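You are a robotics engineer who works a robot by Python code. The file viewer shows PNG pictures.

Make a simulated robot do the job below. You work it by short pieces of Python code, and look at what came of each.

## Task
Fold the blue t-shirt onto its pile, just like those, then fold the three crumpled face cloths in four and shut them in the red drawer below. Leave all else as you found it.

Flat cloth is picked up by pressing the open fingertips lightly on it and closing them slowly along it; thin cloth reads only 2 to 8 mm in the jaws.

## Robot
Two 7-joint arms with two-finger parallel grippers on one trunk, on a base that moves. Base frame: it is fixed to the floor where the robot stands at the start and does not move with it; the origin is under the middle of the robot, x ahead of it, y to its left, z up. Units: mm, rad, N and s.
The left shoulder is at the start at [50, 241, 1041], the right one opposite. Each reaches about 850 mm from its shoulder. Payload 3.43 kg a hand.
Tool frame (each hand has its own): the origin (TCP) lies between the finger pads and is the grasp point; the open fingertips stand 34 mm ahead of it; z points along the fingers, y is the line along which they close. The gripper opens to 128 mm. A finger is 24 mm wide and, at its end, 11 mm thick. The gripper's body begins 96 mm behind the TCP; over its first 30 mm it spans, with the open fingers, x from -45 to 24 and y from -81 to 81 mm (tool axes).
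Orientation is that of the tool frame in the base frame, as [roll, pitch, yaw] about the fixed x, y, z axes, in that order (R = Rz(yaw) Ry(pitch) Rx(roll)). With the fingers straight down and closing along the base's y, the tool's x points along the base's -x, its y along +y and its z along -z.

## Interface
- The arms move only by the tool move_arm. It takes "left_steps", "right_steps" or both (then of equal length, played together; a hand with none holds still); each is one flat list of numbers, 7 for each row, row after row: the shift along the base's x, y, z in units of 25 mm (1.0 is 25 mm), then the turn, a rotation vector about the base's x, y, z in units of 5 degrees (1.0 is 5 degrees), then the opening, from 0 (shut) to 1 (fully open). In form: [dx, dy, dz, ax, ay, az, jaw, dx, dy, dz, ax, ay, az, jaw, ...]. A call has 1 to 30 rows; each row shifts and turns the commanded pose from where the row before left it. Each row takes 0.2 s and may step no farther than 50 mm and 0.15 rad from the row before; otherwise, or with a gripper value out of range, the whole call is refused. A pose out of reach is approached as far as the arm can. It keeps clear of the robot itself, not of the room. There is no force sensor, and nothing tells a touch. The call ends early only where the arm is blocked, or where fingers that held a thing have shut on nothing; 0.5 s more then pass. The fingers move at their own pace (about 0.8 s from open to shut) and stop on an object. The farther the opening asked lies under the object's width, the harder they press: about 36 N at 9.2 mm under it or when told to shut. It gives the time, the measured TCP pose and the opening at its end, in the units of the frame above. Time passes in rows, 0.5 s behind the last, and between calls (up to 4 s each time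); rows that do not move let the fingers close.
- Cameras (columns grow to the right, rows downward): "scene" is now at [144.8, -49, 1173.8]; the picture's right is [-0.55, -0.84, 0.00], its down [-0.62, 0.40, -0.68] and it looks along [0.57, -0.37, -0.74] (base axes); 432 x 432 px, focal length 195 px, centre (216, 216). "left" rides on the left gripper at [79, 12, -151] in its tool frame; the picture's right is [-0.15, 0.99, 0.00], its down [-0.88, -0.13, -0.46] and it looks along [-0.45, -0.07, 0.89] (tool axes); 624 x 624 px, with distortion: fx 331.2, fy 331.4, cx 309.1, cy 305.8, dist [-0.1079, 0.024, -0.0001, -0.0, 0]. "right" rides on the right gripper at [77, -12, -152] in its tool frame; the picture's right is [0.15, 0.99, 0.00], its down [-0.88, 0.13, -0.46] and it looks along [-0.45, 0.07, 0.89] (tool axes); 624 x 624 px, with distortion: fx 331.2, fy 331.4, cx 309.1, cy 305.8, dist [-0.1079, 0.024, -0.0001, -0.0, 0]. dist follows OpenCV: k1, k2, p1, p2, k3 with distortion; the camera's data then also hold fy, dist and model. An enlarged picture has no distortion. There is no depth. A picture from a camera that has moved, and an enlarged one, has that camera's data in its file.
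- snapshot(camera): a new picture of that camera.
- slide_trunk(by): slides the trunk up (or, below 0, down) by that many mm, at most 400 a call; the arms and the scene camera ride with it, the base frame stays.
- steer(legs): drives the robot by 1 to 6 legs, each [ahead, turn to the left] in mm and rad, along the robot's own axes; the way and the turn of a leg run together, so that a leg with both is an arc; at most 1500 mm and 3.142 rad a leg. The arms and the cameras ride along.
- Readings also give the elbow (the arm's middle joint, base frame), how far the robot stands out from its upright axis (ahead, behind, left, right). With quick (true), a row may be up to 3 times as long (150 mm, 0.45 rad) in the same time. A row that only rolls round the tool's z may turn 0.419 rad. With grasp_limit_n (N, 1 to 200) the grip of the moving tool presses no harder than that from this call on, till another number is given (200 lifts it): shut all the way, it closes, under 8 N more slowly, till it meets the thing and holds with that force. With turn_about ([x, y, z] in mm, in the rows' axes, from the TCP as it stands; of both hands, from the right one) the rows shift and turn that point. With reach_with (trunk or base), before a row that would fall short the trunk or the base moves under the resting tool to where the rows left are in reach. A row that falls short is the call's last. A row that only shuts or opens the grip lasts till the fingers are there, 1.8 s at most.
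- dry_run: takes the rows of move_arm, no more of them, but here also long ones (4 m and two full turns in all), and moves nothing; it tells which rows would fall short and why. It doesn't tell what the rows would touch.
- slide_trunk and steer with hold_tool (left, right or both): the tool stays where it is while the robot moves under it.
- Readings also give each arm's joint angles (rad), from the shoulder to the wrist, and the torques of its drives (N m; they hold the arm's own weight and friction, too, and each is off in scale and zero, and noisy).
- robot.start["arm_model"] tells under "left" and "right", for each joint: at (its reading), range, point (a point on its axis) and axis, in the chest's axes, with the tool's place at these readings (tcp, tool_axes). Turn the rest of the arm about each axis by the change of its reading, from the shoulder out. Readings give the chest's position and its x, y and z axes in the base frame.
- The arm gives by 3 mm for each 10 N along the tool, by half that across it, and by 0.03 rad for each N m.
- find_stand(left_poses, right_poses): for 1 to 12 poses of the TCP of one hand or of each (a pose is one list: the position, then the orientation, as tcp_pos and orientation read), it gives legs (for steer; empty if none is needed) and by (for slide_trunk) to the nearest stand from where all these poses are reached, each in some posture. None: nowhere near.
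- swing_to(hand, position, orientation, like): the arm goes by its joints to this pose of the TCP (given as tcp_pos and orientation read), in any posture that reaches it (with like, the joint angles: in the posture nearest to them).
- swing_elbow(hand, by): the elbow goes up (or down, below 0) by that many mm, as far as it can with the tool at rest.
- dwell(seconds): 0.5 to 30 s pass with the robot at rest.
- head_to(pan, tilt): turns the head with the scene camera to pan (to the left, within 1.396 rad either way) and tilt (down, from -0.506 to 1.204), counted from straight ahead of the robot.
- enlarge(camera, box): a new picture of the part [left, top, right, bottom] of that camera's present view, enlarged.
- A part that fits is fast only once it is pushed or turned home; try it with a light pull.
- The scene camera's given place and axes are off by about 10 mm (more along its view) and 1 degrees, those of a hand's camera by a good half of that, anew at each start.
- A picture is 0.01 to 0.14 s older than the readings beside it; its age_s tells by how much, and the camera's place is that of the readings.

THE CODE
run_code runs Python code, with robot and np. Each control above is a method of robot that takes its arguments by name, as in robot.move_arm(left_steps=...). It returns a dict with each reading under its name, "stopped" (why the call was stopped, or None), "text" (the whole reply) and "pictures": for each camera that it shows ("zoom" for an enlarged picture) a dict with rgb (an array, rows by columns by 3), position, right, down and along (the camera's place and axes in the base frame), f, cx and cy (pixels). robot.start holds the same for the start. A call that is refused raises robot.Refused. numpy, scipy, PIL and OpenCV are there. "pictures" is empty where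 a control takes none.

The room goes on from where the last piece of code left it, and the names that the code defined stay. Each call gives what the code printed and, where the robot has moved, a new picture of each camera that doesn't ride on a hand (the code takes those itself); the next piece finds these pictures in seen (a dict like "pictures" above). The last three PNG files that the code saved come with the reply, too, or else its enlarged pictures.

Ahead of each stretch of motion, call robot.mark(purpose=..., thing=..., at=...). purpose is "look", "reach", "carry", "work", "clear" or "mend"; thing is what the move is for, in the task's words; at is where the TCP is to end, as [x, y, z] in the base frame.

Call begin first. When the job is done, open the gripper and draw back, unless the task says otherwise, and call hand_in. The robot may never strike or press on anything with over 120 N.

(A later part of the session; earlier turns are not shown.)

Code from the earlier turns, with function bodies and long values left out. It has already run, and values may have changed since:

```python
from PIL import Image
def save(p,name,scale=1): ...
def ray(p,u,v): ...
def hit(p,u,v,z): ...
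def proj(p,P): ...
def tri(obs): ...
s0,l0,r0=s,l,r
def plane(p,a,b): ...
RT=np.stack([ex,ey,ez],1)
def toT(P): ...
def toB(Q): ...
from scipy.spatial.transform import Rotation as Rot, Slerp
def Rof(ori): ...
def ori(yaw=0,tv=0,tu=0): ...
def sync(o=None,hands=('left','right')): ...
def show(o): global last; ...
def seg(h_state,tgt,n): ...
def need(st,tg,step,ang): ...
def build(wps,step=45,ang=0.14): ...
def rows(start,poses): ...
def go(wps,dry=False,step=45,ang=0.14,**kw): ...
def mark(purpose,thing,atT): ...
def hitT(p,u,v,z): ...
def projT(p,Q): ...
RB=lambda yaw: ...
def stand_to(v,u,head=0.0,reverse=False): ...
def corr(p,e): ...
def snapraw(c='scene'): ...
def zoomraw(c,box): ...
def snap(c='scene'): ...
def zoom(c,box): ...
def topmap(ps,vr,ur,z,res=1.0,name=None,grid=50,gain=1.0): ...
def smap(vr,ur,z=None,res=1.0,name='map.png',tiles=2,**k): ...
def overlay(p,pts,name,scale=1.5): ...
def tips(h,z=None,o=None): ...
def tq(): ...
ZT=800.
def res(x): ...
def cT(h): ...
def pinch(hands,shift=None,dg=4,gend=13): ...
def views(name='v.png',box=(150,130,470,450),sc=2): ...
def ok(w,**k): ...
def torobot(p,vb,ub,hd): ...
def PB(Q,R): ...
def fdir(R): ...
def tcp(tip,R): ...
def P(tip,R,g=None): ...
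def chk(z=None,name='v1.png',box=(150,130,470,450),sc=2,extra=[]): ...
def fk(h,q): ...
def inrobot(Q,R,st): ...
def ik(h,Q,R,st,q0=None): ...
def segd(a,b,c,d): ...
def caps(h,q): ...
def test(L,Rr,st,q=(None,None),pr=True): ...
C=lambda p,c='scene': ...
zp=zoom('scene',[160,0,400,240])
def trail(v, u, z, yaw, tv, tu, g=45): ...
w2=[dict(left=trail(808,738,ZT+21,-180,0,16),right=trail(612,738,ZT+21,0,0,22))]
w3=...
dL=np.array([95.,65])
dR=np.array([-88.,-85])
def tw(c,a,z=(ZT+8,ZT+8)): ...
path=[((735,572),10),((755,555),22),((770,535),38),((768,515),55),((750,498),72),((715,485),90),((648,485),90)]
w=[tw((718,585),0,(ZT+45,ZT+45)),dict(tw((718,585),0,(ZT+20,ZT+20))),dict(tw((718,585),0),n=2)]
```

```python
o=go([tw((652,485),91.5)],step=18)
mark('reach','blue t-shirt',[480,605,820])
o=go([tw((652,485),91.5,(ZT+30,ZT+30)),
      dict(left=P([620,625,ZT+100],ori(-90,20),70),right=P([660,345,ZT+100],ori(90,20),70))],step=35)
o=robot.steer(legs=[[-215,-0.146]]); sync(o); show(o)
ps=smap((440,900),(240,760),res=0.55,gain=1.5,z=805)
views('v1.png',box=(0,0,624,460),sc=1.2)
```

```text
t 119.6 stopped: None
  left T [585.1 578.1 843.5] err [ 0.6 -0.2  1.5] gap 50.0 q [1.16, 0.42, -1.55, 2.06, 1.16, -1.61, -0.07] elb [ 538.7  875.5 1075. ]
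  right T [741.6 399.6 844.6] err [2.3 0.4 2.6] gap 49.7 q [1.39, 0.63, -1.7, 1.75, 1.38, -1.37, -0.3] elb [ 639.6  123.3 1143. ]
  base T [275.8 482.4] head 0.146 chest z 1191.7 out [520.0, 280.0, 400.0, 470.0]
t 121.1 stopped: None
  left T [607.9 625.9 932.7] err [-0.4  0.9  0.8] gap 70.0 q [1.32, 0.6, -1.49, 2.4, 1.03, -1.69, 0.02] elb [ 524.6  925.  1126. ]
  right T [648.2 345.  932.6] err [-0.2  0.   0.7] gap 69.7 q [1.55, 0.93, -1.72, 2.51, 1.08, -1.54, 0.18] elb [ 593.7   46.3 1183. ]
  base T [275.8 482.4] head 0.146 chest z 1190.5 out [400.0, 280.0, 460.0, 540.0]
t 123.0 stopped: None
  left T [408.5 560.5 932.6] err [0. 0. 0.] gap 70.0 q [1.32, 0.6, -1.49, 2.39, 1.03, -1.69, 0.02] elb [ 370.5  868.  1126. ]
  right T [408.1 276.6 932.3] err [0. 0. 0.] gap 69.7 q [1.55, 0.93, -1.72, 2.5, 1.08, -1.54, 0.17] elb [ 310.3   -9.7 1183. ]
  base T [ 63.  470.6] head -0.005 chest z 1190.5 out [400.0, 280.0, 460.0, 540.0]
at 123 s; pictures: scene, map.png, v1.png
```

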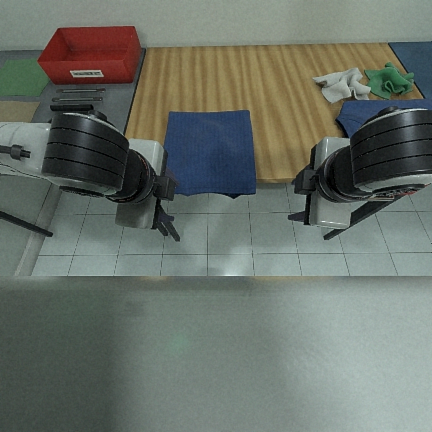

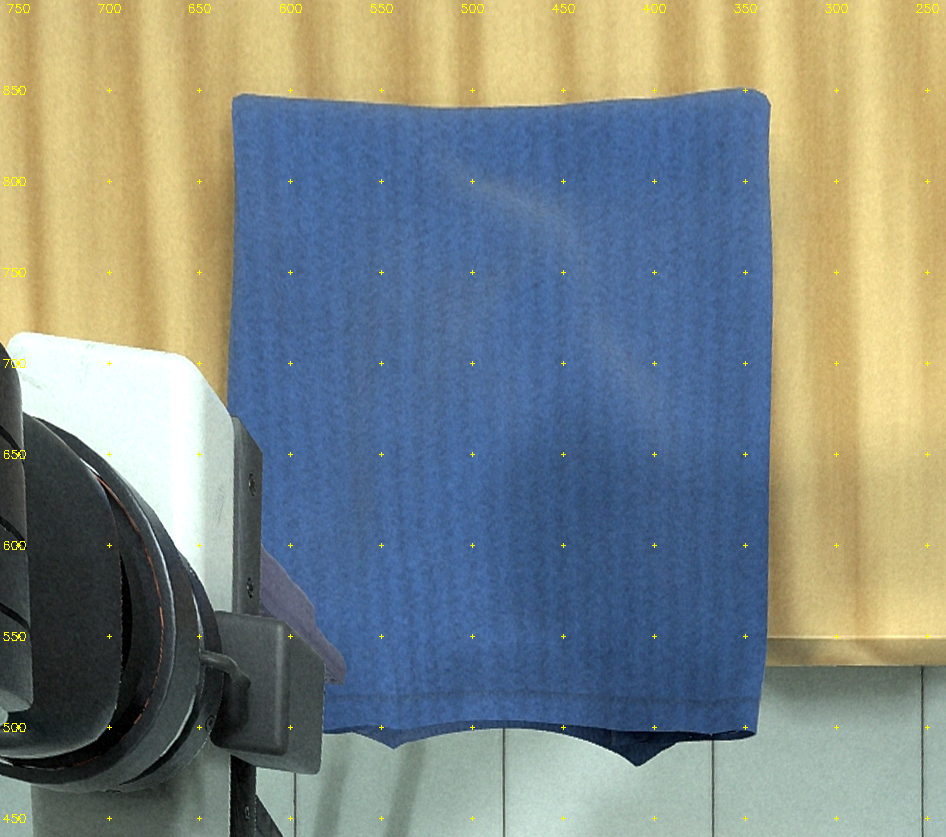

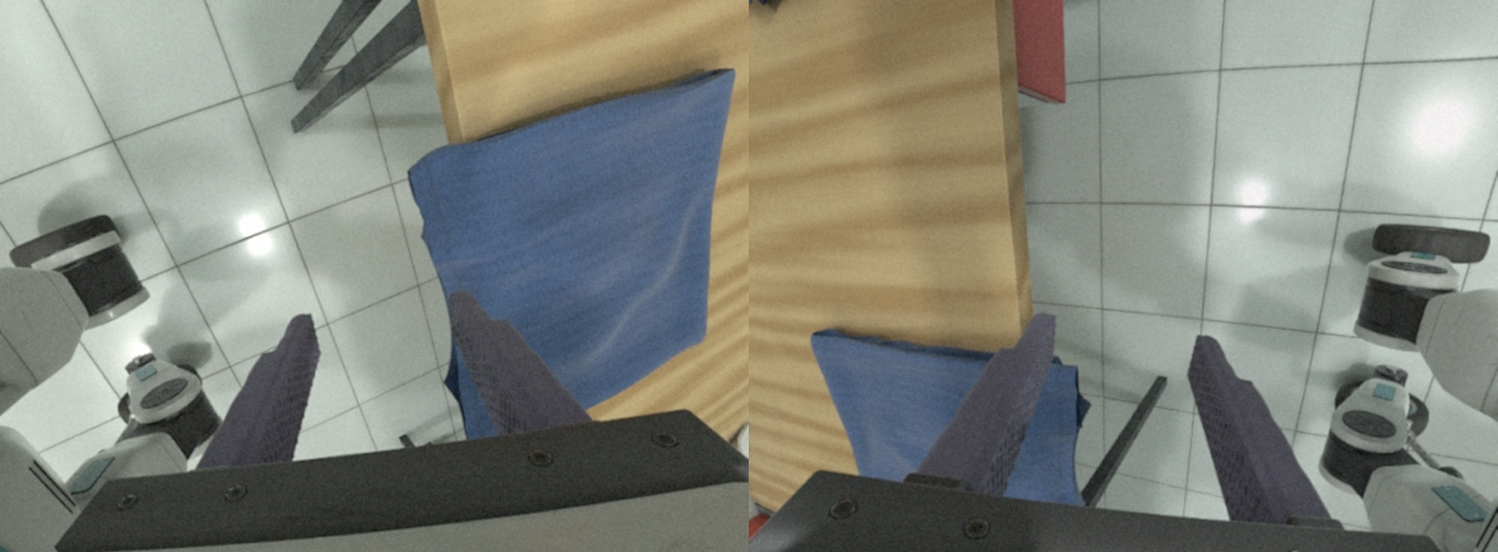

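```python
RL=ori(-90,66);RR=ori(90,66)
w=[dict(left=P([445,606,850],ori(-90,45),90),right=P([445,362,850],ori(90,45),90)),
   dict(left=P([470,606,792],RL,90),right=P([470,362,792],RR,90))]
w2=[dict(left=P([528,606,792],RL,90),right=P([528,362,792],RR,90)),dict(left=P([543,606,802],RL,0),right=P([543,362,802],RR,0)),
    dict(left=P([600,606,900],ori(-90,40),0),right=P([600,362,900],ori(90,40),0))]
if ok(w+w2):
    o=go(w,step=40)
    views('v1.png',box=(60,60,564,460),sc=1.5)
    lc=snap('left');rc=snap('right');sc_=zoom('scene',[140,120,290,270]);save(sc_,'z.png',2)
```

```text
14 rows left hand would fall short: row 7 (row 7: the arm would meet the robot's body; short by 23.0 mm and 0.122 rad; another posture of the arm reaches the last pose; with reach_with the robot looks for a place from which the rows are in reach)
right hand would fall short: row 1, 2 (row 1: joint 4 at its end (1 is at the shoulder); short by 15.0 mm and 0.07 rad; another posture of the arm reaches the last pose; with reach_with the robot looks for a place from which the rows are in reach)
at 123 s; pictures: scene
```

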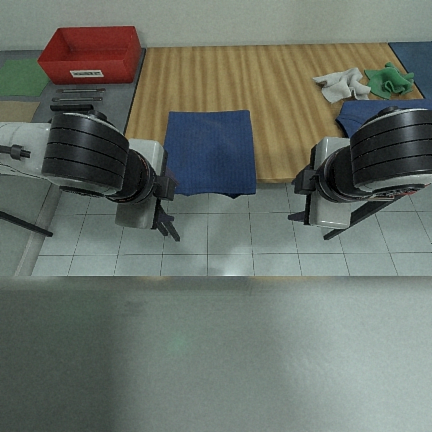

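```python
RL=ori(-90,62);RR=ori(90,62)
w=[dict(left=P([490,660,880],ori(-90,32),90),right=P([490,295,880],ori(90,32),90)),
   dict(left=P([515,675,830],ori(-90,52),90),right=P([515,293,830],ori(90,52),90)),
   dict(left=P([522,675,795],RL,90),right=P([522,293,795],RR,90))]
w2=[dict(left=P([522,606,795],RL,90),right=P([522,362,795],RR,90)),dict(left=P([543,606,802],RL,0),right=P([543,362,802],RR,0)),
    dict(left=P([600,606,900],ori(-90,40),0),right=P([600,362,900],ori(90,40),0))]
# upper finger tip must stay clear of the table
for ww in w:
    p_,R_,g_=ww['left'];M=toT(R_.as_matrix().T);print([p_+M[2]*34+M[1]*s*(g_/2+e) for s in(-1,1) for e in(0,11)])
if ok(w+w2):
    o=go(w,step=40)
    views('v1.png',box=(60,60,564,460),sc=1.5)
    lc=snap('left');rc=snap('right');sc_=zoom('scene',[140,120,290,270]);save(sc_,'z.png',2)
```

```text
[array([451.8, 660. , 856.2]), array([442.5, 660. , 850.3]), array([528.2, 660. , 903.8]), array([537.5, 660. , 909.7])]
[array([487.3, 675. , 794.5]), array([480.5, 675. , 785.9]), array([542.7, 675. , 865.5]), array([549.5, 675. , 874.1])]
[array([500.9, 675. , 755.3]), array([495.7, 675. , 745.6]), array([543.1, 675. , 834.7]), array([548.3, 675. , 844.4])]
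14 rows every row is in reach
t 125.3 stopped: None
  left T [491.5 675.2 810.5] err [-0.5  0.2 -0.5] gap 90.0 q [0.81, 0.93, -1.85, 2.16, -0.5, -1.33, 0.32] elb [ 252.5  947.2 1049. ]
  right T [492.1 293.2 810.4] err [ 0.1  0.2 -0.6] gap 89.8 q [1.04, 0.75, -2.11, 2.14, -0.4, -1.49, 0.45] elb [ 309.9   28.3 1061. ]
  base T [ 62.6 470.6] head -0.005 chest z 1190.3 out [490.0, 280.0, 540.0, 510.0]
at 125 s; pictures: scene, v1.png, z.png
```

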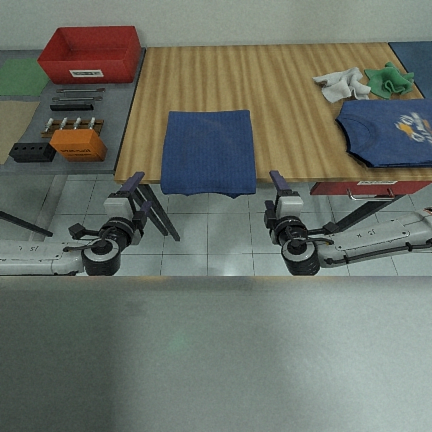

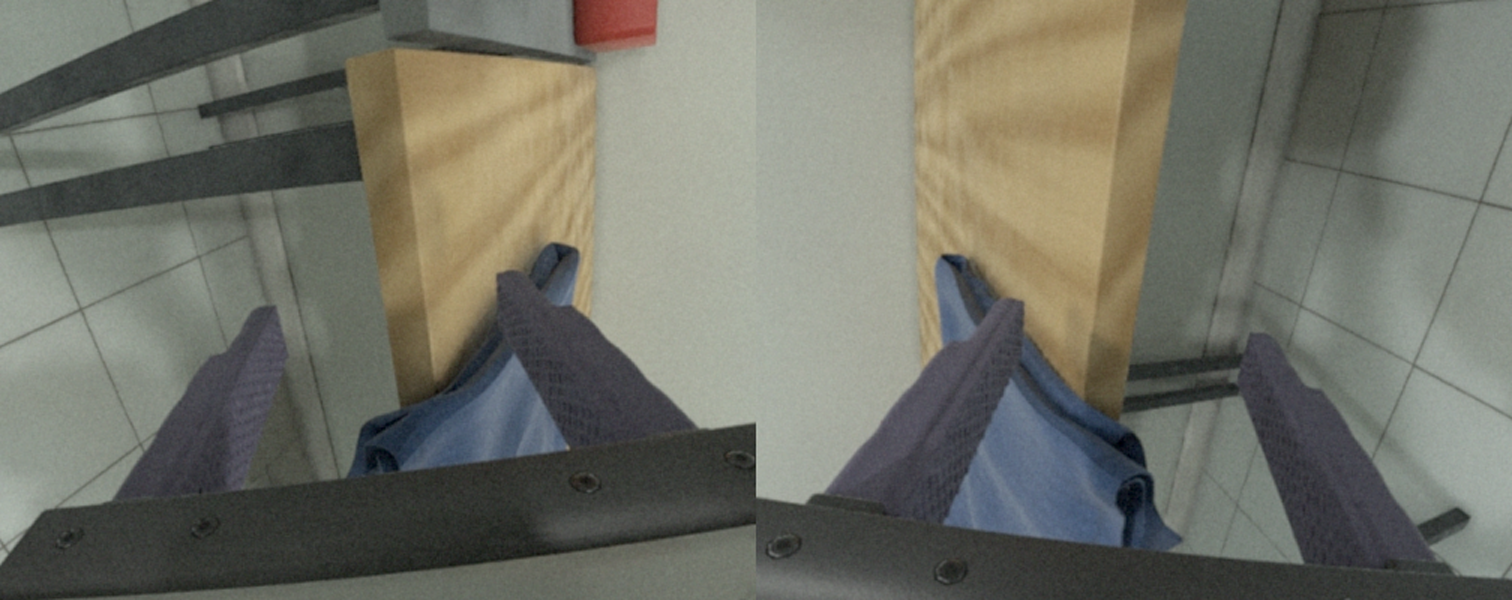

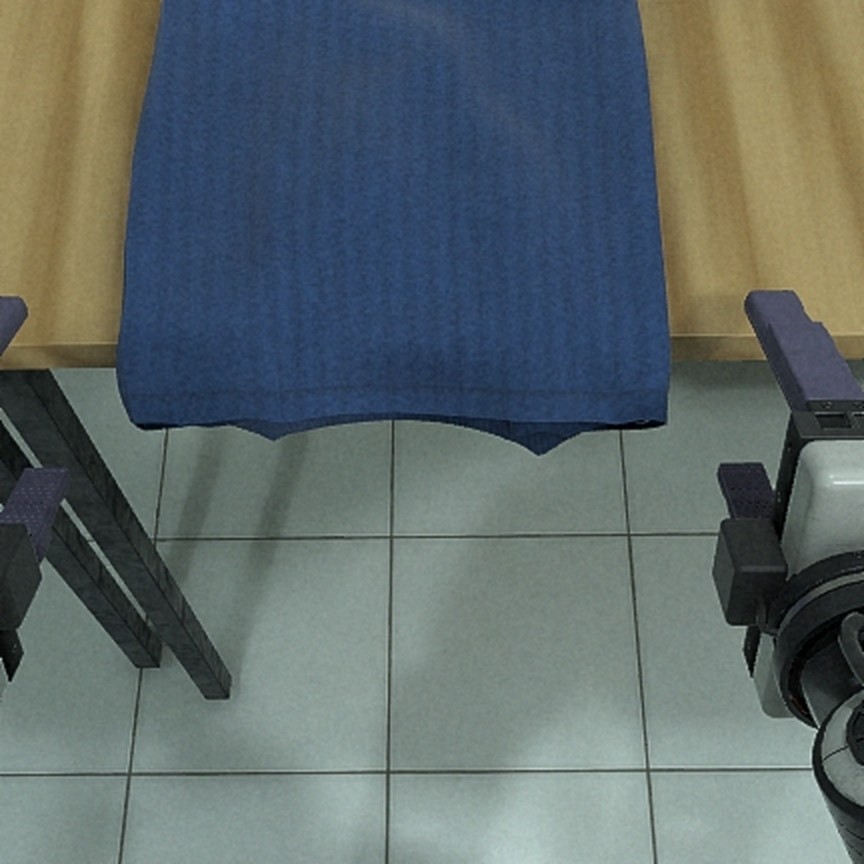

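```python
def hitU(p,a,b,u):
    o_,d=ray(p,a,b);o_=toT(o_);d=toT(d);return o_+d*(u-o_[1])/d[1]
f=lambda x_,y_:((x_-756)/1.5+60,y_/1.5+60)
g=lambda x_,y_:(x_/1.5+60,y_/1.5+60)
print('R shoulder',hitU(rc,*f(1135,435),341),'hem',hitU(rc,*f(1122,483),346),'collar',hitU(rc,*f(1182,540),410),'edge',hitU(rc,*f(1086,398),339))
print('L shoulder',hitU(lc,*g(366,425),628),'hem',hitU(lc,*g(398,462),622),'edge',hitU(lc,*g(434,392),632))
print('fold R',hitU(rc,*f(937,262),338),hitU(rc,*f(965,258),338))
zb=C(zp['raw'])
print('box FL top',toT(tri([(zb,476/2,247/2),(C(s0),735/2.5,352/2.5)])[0]) )
for nm,a in [('FL bot',(456,330)),('BL bot',(315,258)),('FR bot',(590,215))]: print(nm,hitT(zb,a[0]/2,a[1]/2,790))
ub=hitT(zb,315/2,258/2,790)[1]
print('BL top',hitU(zb,327/2,178/2,ub),'lid TL',hitU(C(s0),770/2.5,55/2.5,ub),'ear',hitU(C(s0),678/2.5,180/2.5,ub+50))
```

```text
R shoulder [521.3 341.  787.5] hem [498.  346.  805.1] collar [510.4 410.  751.7] edge [554.  339.  798.4]
L shoulder [508.4 628.  782.9] hem [495.3 622.  804.5] edge [536.3 632.  805.3]
fold R [781.8 338.  837. ] [793.6 338.  811.9]
box FL top [ 660.3 -311.6  907. ]
FL bot [ 684.3 -382.2  790. ]
BL bot [ 882.7 -380.7  790. ]
FR bot [ 685.5 -670.6  790. ]
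BL top [ 880.1 -380.7  870.5] lid TL [ 878.3 -380.7 1137.8] ear [ 963.6 -330.7 1008.6]
at 125 s; pictures: none, as the robot has not moved
```

```python
w=[dict(left=P([524,608,795],RL,90),right=P([524,362,795],RR,90)),
   dict(left=P([545,608,794],RL,90),right=P([545,362,794],RR,90)),
   dict(left=P([546,608,804],RL,20),right=P([546,362,804],RR,20),n=5,ramp=True),
   dict(left=P([546,608,806],RL,0),right=P([546,362,806],RR,0),n=3)]
o=go(w,step=25)
views('v1.png',box=(110,130,510,430),sc=1.9)
```

```text
t 128.7 stopped: None
  left T [516.3 607.4 824. ] err [ 0.3 -0.6  2. ] gap 8.8 q [0.82, 0.7, -1.77, 2.09, -0.39, -1.45, 0.21] elb [ 290.7  895.2 1019. ]
  right T [517.2 362.6 824.2] err [1.2 0.6 2.2] gap 9.5 q [1.03, 0.53, -1.99, 2.04, -0.26, -1.57, 0.38] elb [ 342.7   85.4 1043. ]
  base T [ 62.6 470.6] head -0.005 chest z 1191.1 out [500.0, 280.0, 490.0, 450.0]
at 129 s; pictures: scene, v1.png
```

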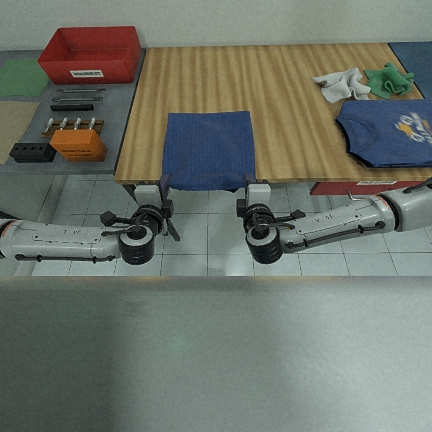

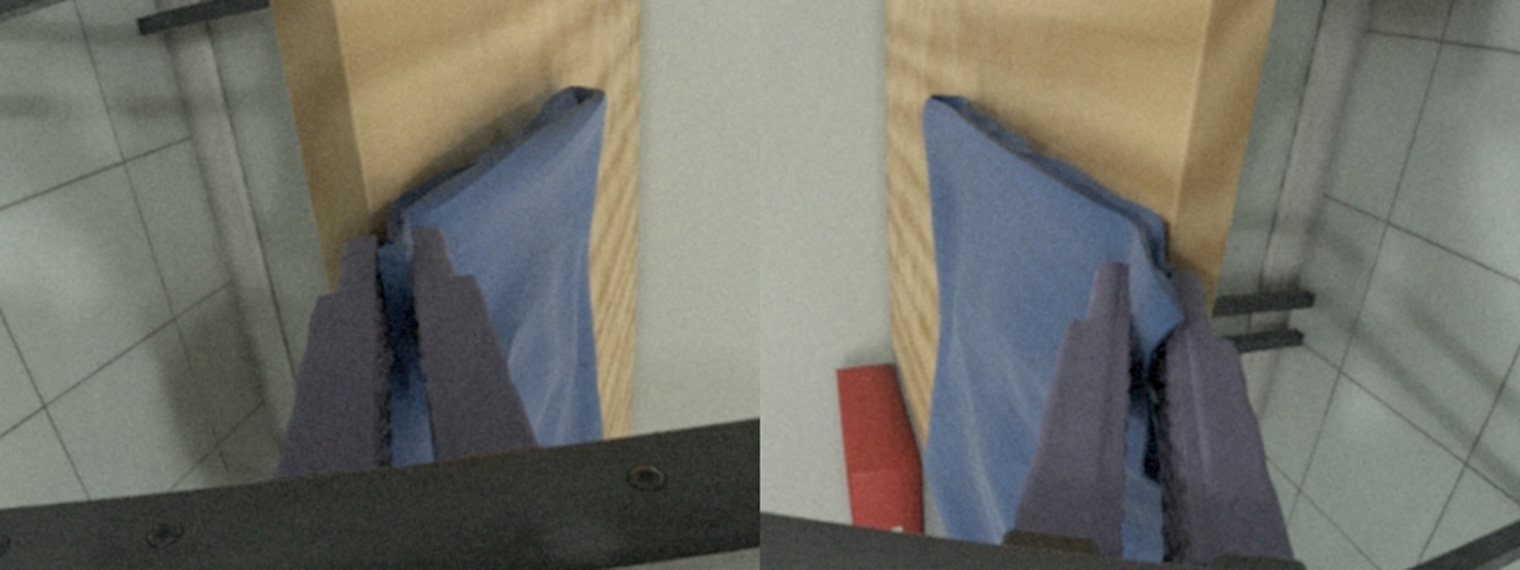

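```python
VC=716;HW=123;UT=-304;ZP=835
lay=[(0,330,28,8),(0,290,28,8),(35,270,30,10),(100,220,32,16),(170,150,36,24),(230,85,42,33),(272,35,46,40)]
def laypose(s,h,tl,tr,lean=10,vc=None):
    vc=vc or VC
    return dict(left=P([vc-HW,UT+s,ZP+h],ori(0,0,-tl),0),right=P([vc+HW,UT+s,ZP+h],ori(180,lean,-tr),0))
for st in [(275,-290,45,1191),(275,-250,35,1191),(275,-220,25,1191)]:
    q=([1.5,0,-1.4,1.5,1.5,-1.6,-1.],[1.5,1,-1.4,1.8,1.4,-1.6,1.6])
    for a in [lay[0],lay[3],lay[5],lay[6]]:
        ww=laypose(*a);print(a,end=' ');q=test(ww['left'],ww['right'],st,q)
```

```text
(0, 330, 28, 8) (275, -290, 45, 1191) errL 0 errR 225 clear 21 [ 1.8 -0.3 -1.1  1.3  2.  -1.6  1. ] [ 2.1  0.5 -2.6  0.   2.1 -2.   3. ]
(100, 220, 32, 16) (275, -290, 45, 1191) errL 0 errR 251 clear 72 [ 1.6  0.  -1.4  1.6  2.  -1.4  0.8] [ 1.9  0.3 -2.6  0.   2.2 -2.   3. ]
(230, 85, 42, 33) (275, -290, 45, 1191) errL 0 errR 298 clear 155 [ 1.4  0.3 -1.5  1.4  2.1 -1.3  0.2] [ 1.6  0.  -2.6  0.   2.1 -1.9  3. ]
(272, 35, 46, 40) (275, -290, 45, 1191) errL 0 errR 321 clear 176 [ 1.3  0.3 -1.5  1.2  2.1 -1.4 -0. ] [ 1.5 -0.  -2.6  0.   2.1 -1.8  3. ]
(0, 330, 28, 8) (275, -250, 35, 1191) errL 0 errR 202 clear 9 [ 1.8 -0.2 -1.1  1.4  2.  -1.5  1.2] [ 2.1  0.3 -2.6  0.   2.2 -2.   3. ]
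(100, 220, 32, 16) (275, -250, 35, 1191) errL 0 errR 234 clear 62 [ 1.6  0.1 -1.4  1.7  2.  -1.3  1. ] [ 1.9  0.1 -2.6  0.   2.2 -2.   3. ]
(230, 85, 42, 33) (275, -250, 35, 1191) errL 0 errR 287 clear 148 [ 1.4  0.5 -1.5  1.7  2.1 -1.2  0.4] [ 1.6 -0.1 -2.6  0.   2.1 -1.8  3. ]
(272, 35, 46, 40) (275, -250, 35, 1191) errL 0 errR 312 clear 170 [ 1.2  0.6 -1.5  1.5  2.1 -1.2  0.1] [ 1.5 -0.2 -2.6  0.   2.1 -1.8  3. ]
(0, 330, 28, 8) (275, -220, 25, 1191) errL 0 errR 176 clear -1 [ 1.8 -0.2 -1.1  1.5  1.9 -1.5  1.4] [ 2.1  0.2 -2.6  0.   2.3 -2.   3. ]
(100, 220, 32, 16) (275, -220, 25, 1191) errL 0 errR 216 clear 54 [ 1.6  0.3 -1.3  1.9  1.9 -1.3  1.2] [ 1.9  0.  -2.6  0.   2.3 -2.   3. ]
(230, 85, 42, 33) (275, -220, 25, 1191) errL 0 errR 277 clear 143 [ 1.3  0.7 -1.5  1.9  2.  -1.1  0.6] [ 1.6 -0.2 -2.6  0.   2.2 -1.8  3. ]
(272, 35, 46, 40) (275, -220, 25, 1191) errL 0 errR 304 clear 165 [ 1.2  0.8 -1.5  1.7  2.  -1.1  0.3] [ 1.5 -0.3 -2.6  0.   2.1 -1.7  3. ]
at 129 s; pictures: none, as the robot has not moved
```

```python
for st in [(275,-290,45,1191),(275,-250,35,1191),(285,-220,25,1191)]:
    q=([1.5,0,-1.4,1.5,1.5,-1.6,1.],[1.5,1,-1.4,1.8,1.4,-1.6,-1.6])
    for a in [lay[0],lay[3],lay[5],lay[6]]:
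        ww=laypose(*a);print(a,end=' ');q=test(ww['left'],ww['right'],st,q)
w=[dict(left=P([548,608,830],ori(-90,58),0),right=P([548,362,830],ori(90,58),0)),
   dict(left=P([585,608,900],ori(-90,42),0),right=P([585,362,900],ori(90,42),0)),
   dict(left=P([625,608,1000],ori(-90,25),0),right=P([625,362,1000],ori(90,25),0)),
   dict(left=P([650,608,1110],ori(-90,15),0),right=P([650,362,1110],ori(90,15),0)),
   dict(left=P([600,602,1190],ori(-90,12),0),right=P([600,356,1190],ori(90,12),0)),
   dict(left=P([510,594,1225],ori(-90,10),0),right=P([510,348,1225],ori(90,10),0))]
ok(w)
```

```text
(0, 330, 28, 8) (275, -290, 45, 1191) errL 0 errR 0 clear 91 [ 1.8 -0.3 -1.1  1.3  2.  -1.6  1. ] [ 2.6  1.1 -2.1  1.7  1.9 -2.  -1.8]
(100, 220, 32, 16) (275, -290, 45, 1191) errL 0 errR 0 clear 108 [ 1.6  0.  -1.4  1.6  2.  -1.4  0.8] [ 1.9  0.8 -1.7  1.6  1.6 -2.  -1.6]
(230, 85, 42, 33) (275, -290, 45, 1191) errL 0 errR 0 clear 95 [ 1.4  0.3 -1.5  1.4  2.1 -1.3  0.2] [ 1.5  0.1 -1.6  0.7  1.3 -2.  -1.9]
(272, 35, 46, 40) (275, -290, 45, 1191) errL 0 errR 37 clear 65 [ 1.3  0.3 -1.5  1.2  2.1 -1.4 -0. ] [ 1.4 -0.2 -1.7  0.1  1.2 -1.9 -2.1]
(0, 330, 28, 8) (275, -250, 35, 1191) errL 0 errR 0 clear 99 [ 1.8 -0.2 -1.1  1.4  2.  -1.5  1.2] [ 2.3  1.  -1.8  1.7  1.8 -2.  -1.9]
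(100, 220, 32, 16) (275, -250, 35, 1191) errL 0 errR 0 clear 108 [ 1.6  0.1 -1.4  1.7  2.  -1.3  1. ] [ 1.8  0.7 -1.6  1.6  1.6 -2.  -1.7]
(230, 85, 42, 33) (275, -250, 35, 1191) errL 0 errR 0 clear 79 [ 1.4  0.5 -1.5  1.7  2.1 -1.2  0.4] [ 1.5 -0.1 -1.5  0.5  1.1 -2.  -2. ]
(272, 35, 46, 40) (275, -250, 35, 1191) errL 0 errR 44 clear 59 [ 1.2  0.6 -1.5  1.5  2.1 -1.2  0.1] [ 1.4 -0.3 -1.5  0.1  0.9 -1.9 -2.1]
(0, 330, 28, 8) (285, -220, 25, 1191) errL 0 errR 0 clear 99 [ 1.8 -0.1 -1.1  1.5  1.9 -1.5  1.4] [ 2.2  0.8 -1.6  1.6  1.8 -2.  -2. ]
(100, 220, 32, 16) (285, -220, 25, 1191) errL 0 errR 0 clear 108 [ 1.6  0.3 -1.3  1.9  1.9 -1.3  1.2] [ 1.8  0.5 -1.5  1.5  1.5 -2.  -1.8]
(230, 85, 42, 33) (285, -220, 25, 1191) errL 0 errR 0 clear 55 [ 1.3  0.7 -1.5  1.9  2.  -1.1  0.6] [ 1.5 -0.4 -1.5  0.2  1.  -1.9 -2.2]
(272, 35, 46, 40) (285, -220, 25, 1191) errL 0 errR 54 clear 65 [ 1.2  0.8 -1.5  1.8  2.  -1.1  0.3] [ 1.4 -0.4 -1.6  0.3  1.  -1.9 -2.1]
15 rows every row is in reach
at 133 s; pictures: scene
```

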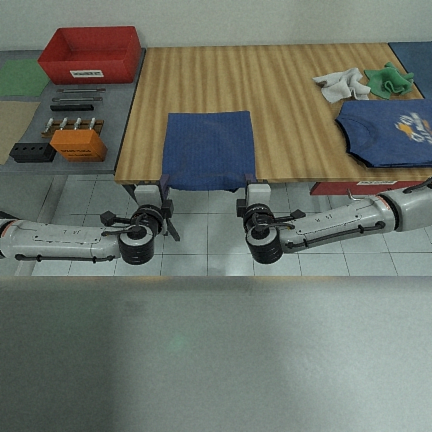

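```python
mark('carry','blue t-shirt',[593,-29,880])
o=go(w,step=32)
print(o['left_finger_gap'],o['right_finger_gap'])
views('v1.png',box=(0,0,624,460),sc=1.2)
z=zoom('scene',[70,0,370,300]);save(z,'z.png',2)
lay=[(0,330,28,5),(0,290,28,5),(35,270,30,8),(100,220,32,14),(170,150,36,20),(230,85,42,27),(272,35,46,32)]
for st in [(285,-265,45,1191),(285,-250,42,1191)]:
    q=([1.5,0,-1.4,1.5,1.5,-1.6,1.],[1.5,1,-1.4,1.8,1.4,-1.6,-1.6])
    for a in [lay[0],lay[3],lay[6]]:
        ww=laypose(*a,lean=14);print(a,end=' ');q=test(ww['left'],ww['right'],st,q)
```

```text
t 137.0 stopped: None
  left T [ 504.3  594.4 1258.5] err [0.2 0.4 0. ] gap 8.0 q [2.28, 0.48, -1.57, 1.49, 2.02, -1.85, -0.51] elb [ 326.4  836.6 1375. ]
  right T [ 504.3  347.3 1257.7] err [ 0.2 -0.7 -0.8] gap 8.6 q [2.29, 0.47, -1.6, 1.48, 2.04, -1.83, -0.51] elb [ 323.4  104.2 1379. ]
  base T [ 62.5 470.5] head -0.005 chest z 1191.2 out [490.0, 280.0, 430.0, 430.0]
8.0 8.6
(0, 330, 28, 5) (285, -265, 45, 1191) errL 0 errR 0 clear 69 [ 1.8 -0.4 -1.1  1.3  2.  -1.6  1.1] [ 2.7  1.2 -2.1  1.9  1.8 -2.  -1.8]
(100, 220, 32, 14) (285, -265, 45, 1191) errL 0 errR 0 clear 94 [ 1.6 -0.  -1.3  1.6  2.  -1.4  0.8] [ 1.9  0.9 -1.6  1.8  1.6 -2.  -1.5]
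(272, 35, 46, 32) (285, -265, 45, 1191) errL 0 errR 0 clear 87 [ 1.3  0.3 -1.5  1.3  2.1 -1.3  0. ] [ 1.3  0.  -1.4  0.6  0.9 -2.  -1.8]
(0, 330, 28, 5) (285, -250, 42, 1191) errL 0 errR 0 clear 70 [ 1.8 -0.4 -1.1  1.3  2.  -1.6  1.1] [ 2.6  1.2 -2.   1.9  1.8 -2.  -1.8]
(100, 220, 32, 14) (285, -250, 42, 1191) errL 0 errR 0 clear 94 [ 1.6  0.  -1.3  1.7  2.  -1.3  0.9] [ 1.9  0.9 -1.6  1.8  1.6 -2.  -1.5]
(272, 35, 46, 32) (285, -250, 42, 1191) errL 0 errR 0 clear 86 [ 1.3  0.4 -1.5  1.4  2.1 -1.3  0.1] [ 1.3 -0.  -1.4  0.6  0.9 -2.  -1.9]
at 138 s; pictures: scene, v1.png, z.png
```

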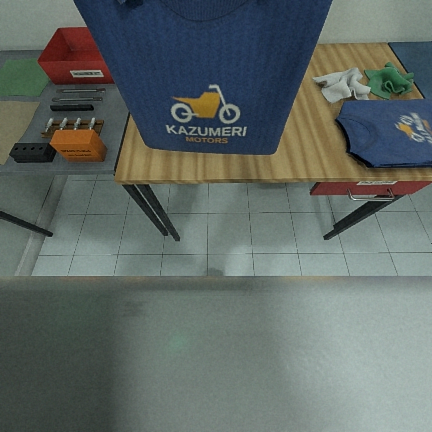

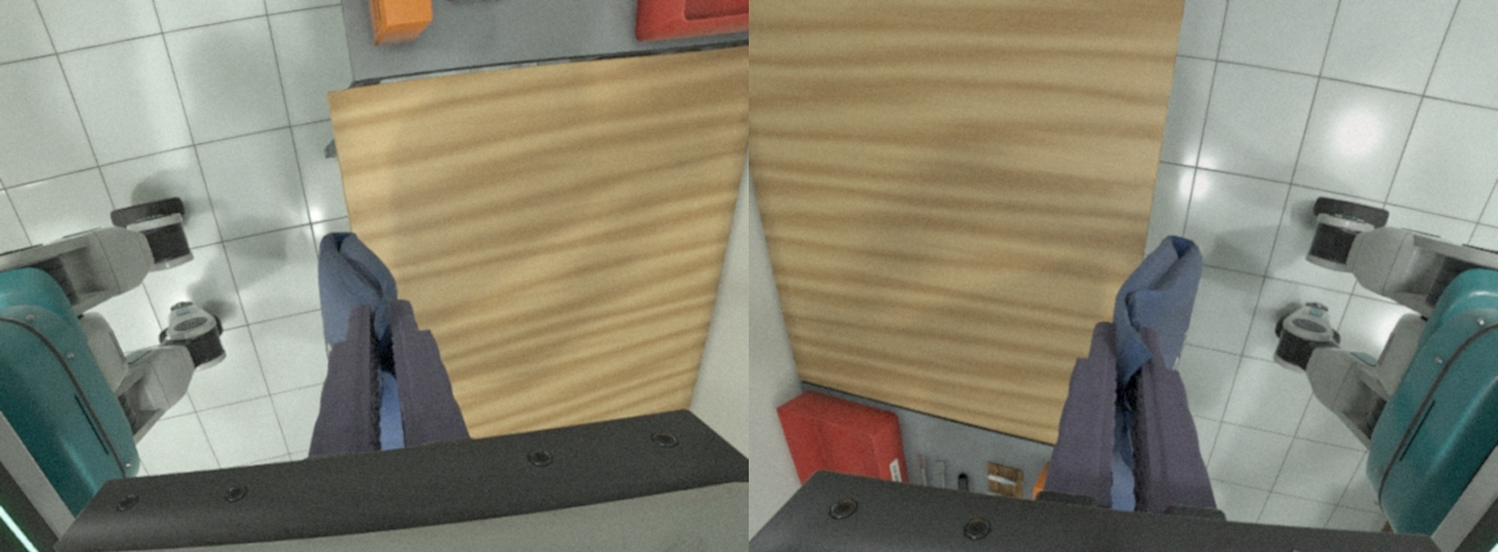

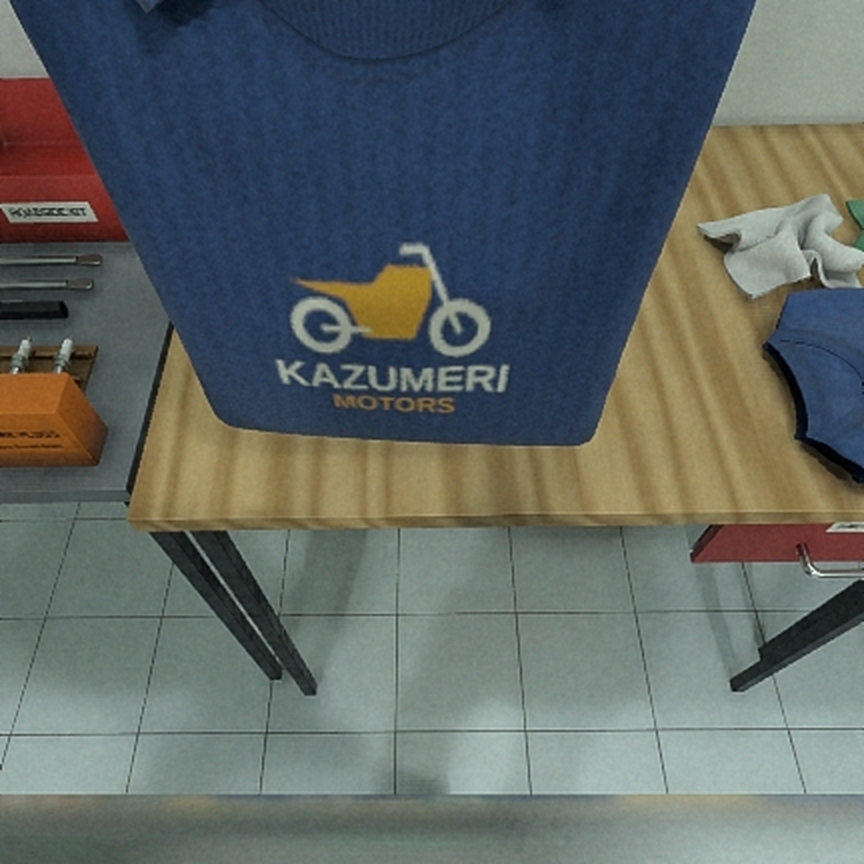

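```python
a=torobot(snap('left'),62.5,470.5,-0.005);b=torobot(snap('right'),62.5,470.5,-0.005)
print('screw L',tri([(a,86/1.2,322/1.2),(b,(1378-749)/1.2,472/1.2)]))
print('screw R',tri([(a,128/1.2,467/1.2),(b,(1434-749)/1.2,358/1.2)]))
o_,d=ray(a,138/1.2,455/1.2);print([o_+d*(y_-o_[1])/d[1] for y_ in(-100,-150,-200)])
o_,d=ray(a,30/1.2,268/1.2);print([o_+d*(z_-o_[2])/d[2] for z_ in(800,850,900)])
o_,d=ray(a,150/1.2,198/1.2);print('wheel',[o_+d*(z_-o_[2])/d[2] for z_ in(100,200)])
print(stand_to(283,-265,np.radians(45)))
```

```text
screw L (array([128.7,  96.1, 953. ]), [17.8, 17.8])
screw R (array([137.8, -81.3, 989.7]), [2.8, 2.8])
[array([ 122.9, -100. ,  939.2]), array([  74. , -150. ,  860.5]), array([  25.1, -200. ,  781.7])]
[array([ 16.6, 161.3, 800. ]), array([ 49.3, 164.7, 850. ]), array([ 81.9, 168. , 900. ])]
wheel [array([-11.2, 230.9, 100. ]), array([ 21.5, 228.8, 200. ])]
[[0, -1.274526321438651], [767.8788519441563, 0], [0, 2.0649244848360997]]
at 139 s; pictures: none, as the robot has not moved
```

```python
o=robot.steer(legs=[[0,-1.285],[762,0],[0,2.075]]); sync(o); show(o)
views('v1.png',box=(0,0,624,460),sc=1.2)
```

```text
t 151.4 stopped: None
  left T [ 487.   169.2 1258.4] err [0. 0. 0.] gap 7.4 q [2.27, 0.48, -1.57, 1.48, 2.02, -1.85, -0.5] elb [ 189.   203.5 1374. ]
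  right T [ 668.2    2.8 1258. ] err [0. 0. 0.] gap 8.3 q [2.29, 0.47, -1.59, 1.48, 2.04, -1.83, -0.51] elb [ 724.9 -293.6 1378. ]
  base T [ 274.6 -243.8] head 0.82 chest z 1191.2 out [490.0, 280.0, 430.0, 430.0]
at 151 s; pictures: scene, v1.png
```

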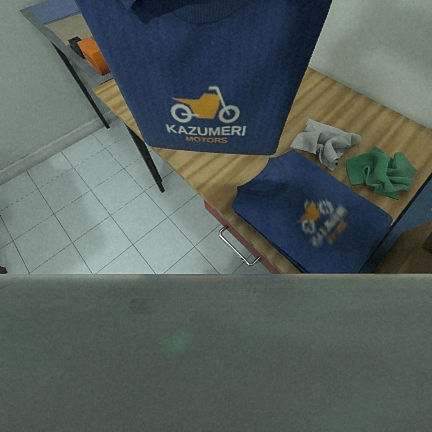

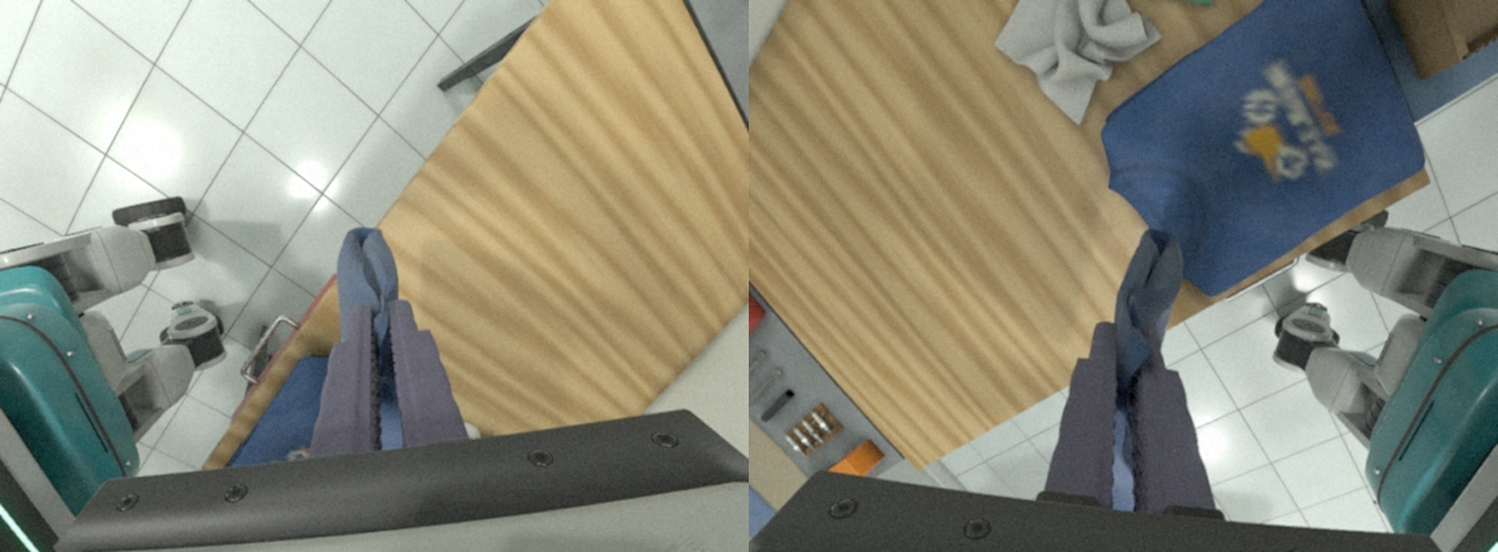

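```python
rp=snap('right');sp=zoom('scene',[210,110,420,320])
a=topmap(rp,(530,920),(-380,100),832,0.8,gain=1.5);b=topmap(sp,(530,920),(-380,100),832,0.8,gain=1.7)
Image.fromarray(np.hstack([a,b])).save('m.png')
def pair(c,ang,z,tl,tr,lean=0):
    # ang: 0 = side by side facing +v, 90 = left near / right far; tl,tr: fingers lean toward the print side
    Rz=Rot.from_matrix(RT)*Rot.from_euler('z',ang,degrees=True)*Rot.from_matrix(RT.T)
    d=np.array([-np.sin(np.radians(ang)),np.cos(np.radians(ang))])*HW
    return dict(left=P(np.r_[np.array(c)+d,z],Rz*ori(-90,-tl),0),right=P(np.r_[np.array(c)-d,z],Rz*ori(90,-tr,-lean),0))
VC=716;UT=-304
w=[pair((660,-60),65,1215,3,-5,4),pair((710,-200),83,1195,18,0,10),pair((VC,UT+10),90,1170,30,4,12)]
wl=[pair((VC,UT+s),90,ZP+h,tl,tr,14) for s,h,tl,tr in [(0,295,32,5),(35,270,33,8),(100,220,35,14),(170,150,38,20),(230,85,42,27),(272,35,46,32)]]
print(fdir(wl[-1]['left'][1]),fdir(wl[-1]['right'][1]))
ok(w+wl)
```

```text
[-0.  -0.7 -0.7] [ 0.2 -0.5 -0.8]
24 rows left hand would fall short: row 9, 10, 11, 12 (row 9: the arm would meet the robot's body; short by 7.0 mm and 0.017 rad; another posture of the arm reaches the last pose; with reach_with the robot looks for a place from which the rows are in reach)
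at 152 s; pictures: scene, m.png
```

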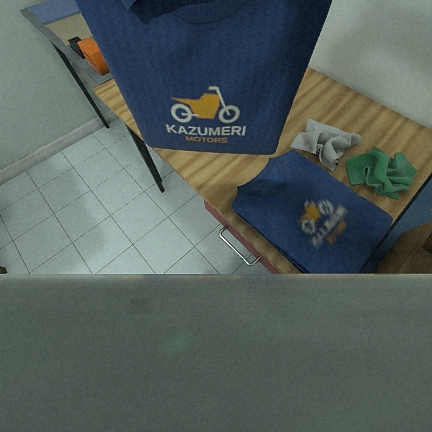

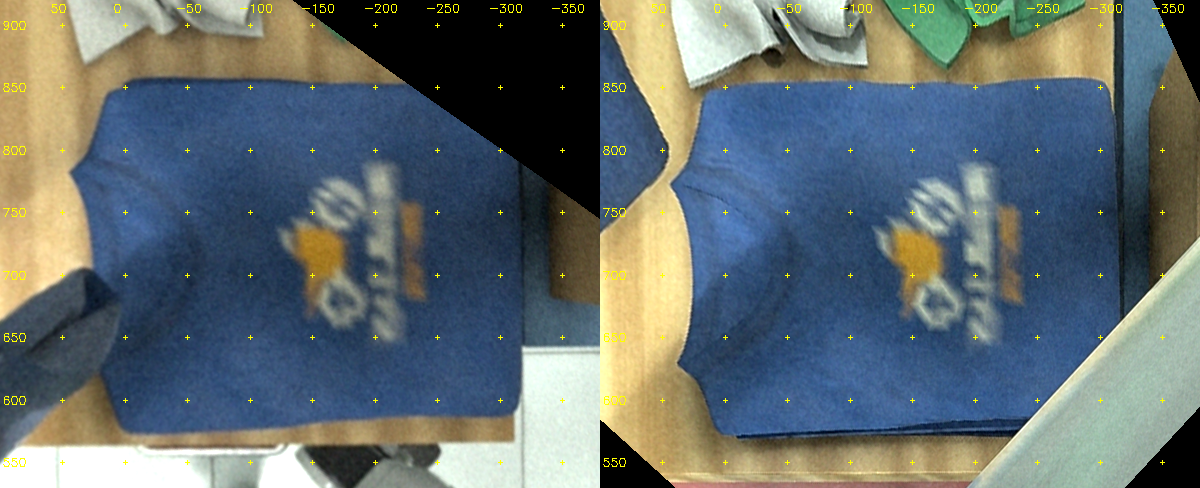

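```python
UT=-300
w=[pair((660,-60),65,1215,5,-5,4),pair((712,-200),83,1195,24,0,10),pair((VC,UT+6),90,1150,39,4,12)]
wl=[pair((VC,UT+s),90,ZP+h,tl,tr,14) for s,h,tl,tr in [(4,290,40,5),(35,268,40,8),(100,220,40,14),(170,150,41,20),(230,85,43,27),(262,48,46,32)]]
if ok(w+wl):
    o=go(w,step=30)
    o=robot.dwell(seconds=1.0)
    views('v1.png',box=(0,0,624,460),sc=1.2)
    l7=snap('left');r7=snap('right')
```

```text
24 rows every row is in reach
t 155.5 stopped: None
  left T [ 592.8 -272.4 1176. ] err [-0.2  0.2 -0.4] gap 7.3 q [2.02, -0.24, -1.43, 1.39, 2.45, -1.16, 0.78] elb [ 384.1   90.5 1323. ]
  right T [ 832.3 -291.3 1183.1] err [ 0.4  0.3 -0.1] gap 8.2 q [2.9, 1.29, -2.31, 1.93, 1.82, -2.01, -1.8] elb [ 730.3 -541.5 1285. ]
  base T [ 274.6 -243.8] head 0.822 chest z 1191.9 out [410.0, 280.0, 300.0, 600.0]
at 157 s; pictures: scene, v1.png
```

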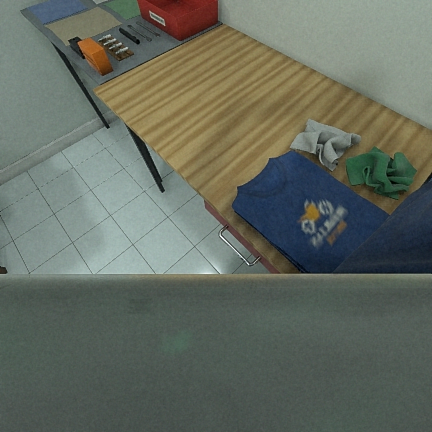

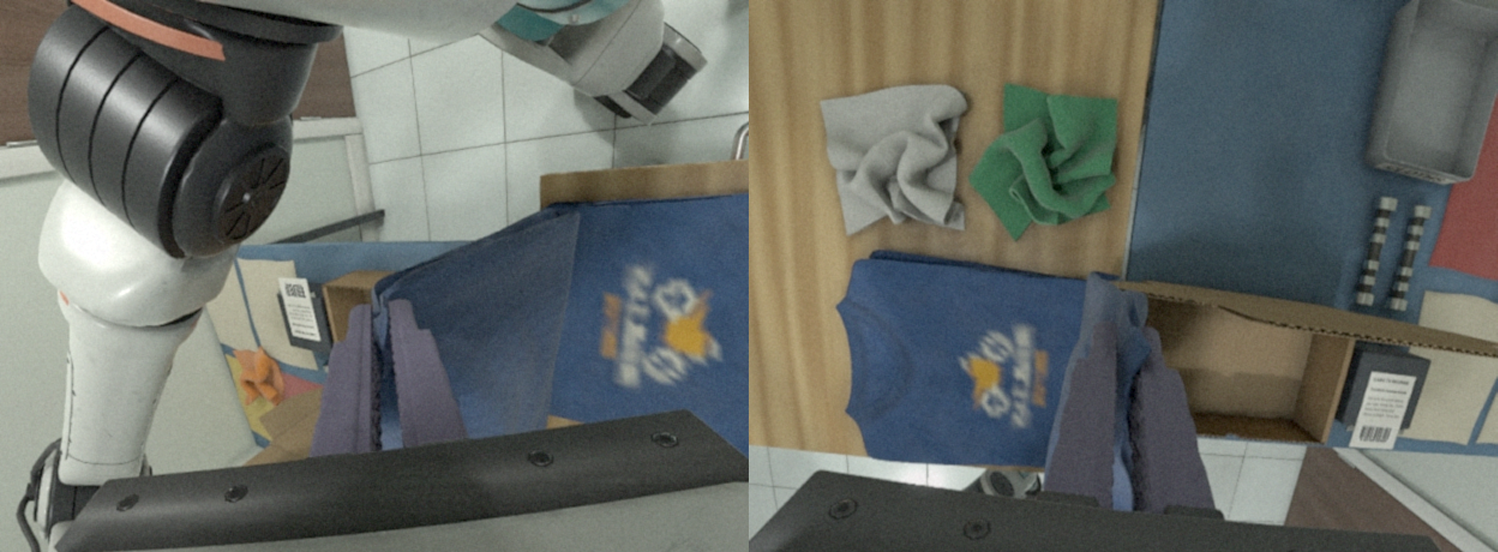

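```python
s7=snap()
for z in (845,855,865,875):
    print(z,'L',hitT(l7,578/1.2,203/1.2,z),hitT(l7,549/1.2,425/1.2,z),'R',hitT(r7,(1090-749)/1.2,273/1.2,z),hitT(r7,(1047-749)/1.2,460/1.2,z),'S',hitT(s7,392,214,z),hitT(s7,335,271,z))
cl=zoom('right',[60,40,330,240]);save(cl,'z.png',1.5)
```

```text
845 L [ 579.  -272.1  845. ] [ 861.2 -288.4  845. ] R [ 863.8 -279.4  845. ] [ 604.  -250.4  845. ] S [ 850.6 -293.1  845. ] [ 624.1 -274.8  845. ]
855 L [ 577.6 -269.7  855. ] [ 853.5 -285.7  855. ] R [ 864.1 -279.1  855. ] [ 609.5 -250.7  855. ] S [ 840.4 -289.8  855. ] [ 618.9 -272.   855. ]
865 L [ 576.2 -267.4  865. ] [ 845.9 -282.9  865. ] R [ 864.4 -278.8  865. ] [ 615. -251.  865.] S [ 830.2 -286.5  865. ] [ 613.6 -269.1  865. ]
875 L [ 574.9 -265.   875. ] [ 838.2 -280.2  875. ] R [ 864.8 -278.5  875. ] [ 620.4 -251.3  875. ] S [ 820.  -283.3  875. ] [ 608.4 -266.2  875. ]
at 159 s; pictures: z.png
```

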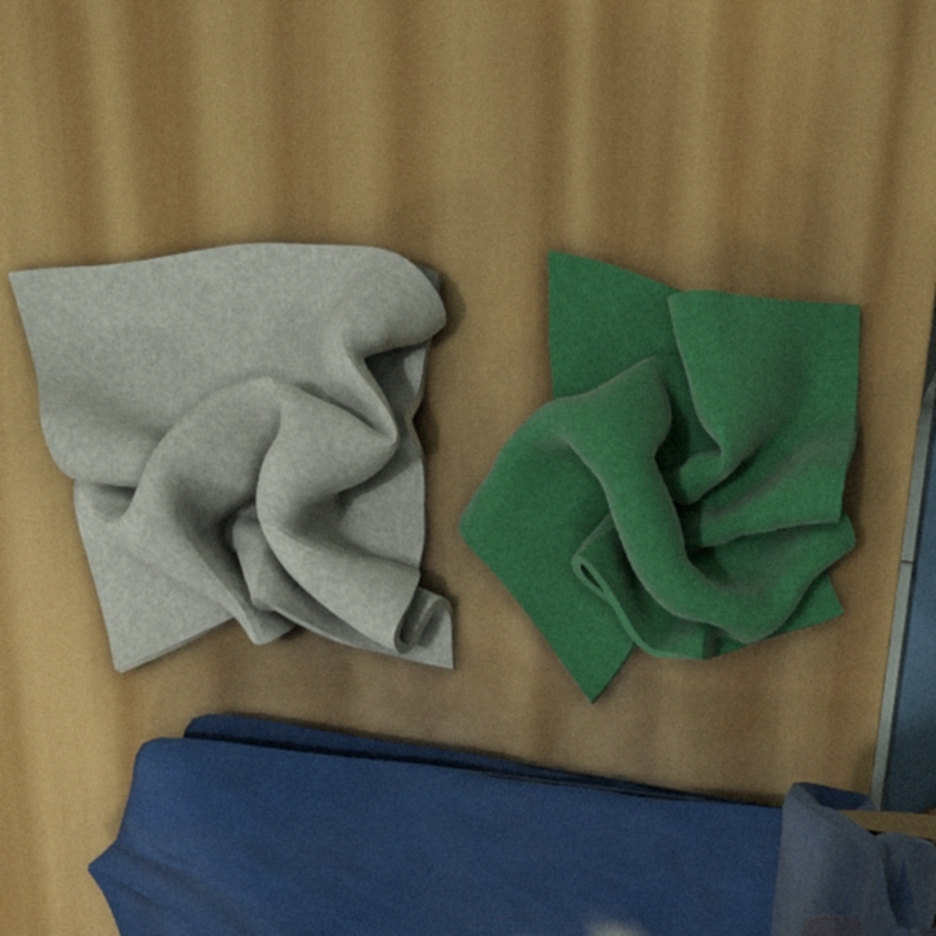

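```python
o=go(wl,step=22)
views('v1.png',box=(0,0,624,460),sc=1.2)
sp2=zoom('scene',[210,110,420,320]);save(sp2,'z.png',2)
b=topmap(sp2,(530,920),(-380,100),855,0.6,'m.png',gain=1.7)
```

```text
t 163.7 stopped: None
  left T [592.5 -13.4 906.1] err [-0.5  0.1 -0.5] gap 7.3 q [1.4, 0.22, -1.7, 1.28, 2.28, -1.24, 0.02] elb [ 304.1  212.6 1135. ]
  right T [830.4 -20.2 910.3] err [-0.8 -0.  -0.6] gap 8.0 q [1.7, 0.18, -2.22, 0.96, 1.77, -1.69, -1.65] elb [ 726.4 -170.6 1217. ]
  base T [ 274.6 -243.8] head 0.822 chest z 1191.4 out [660.0, 280.0, 360.0, 360.0]
at 164 s; pictures: scene, v1.png, z.png, m.png
```

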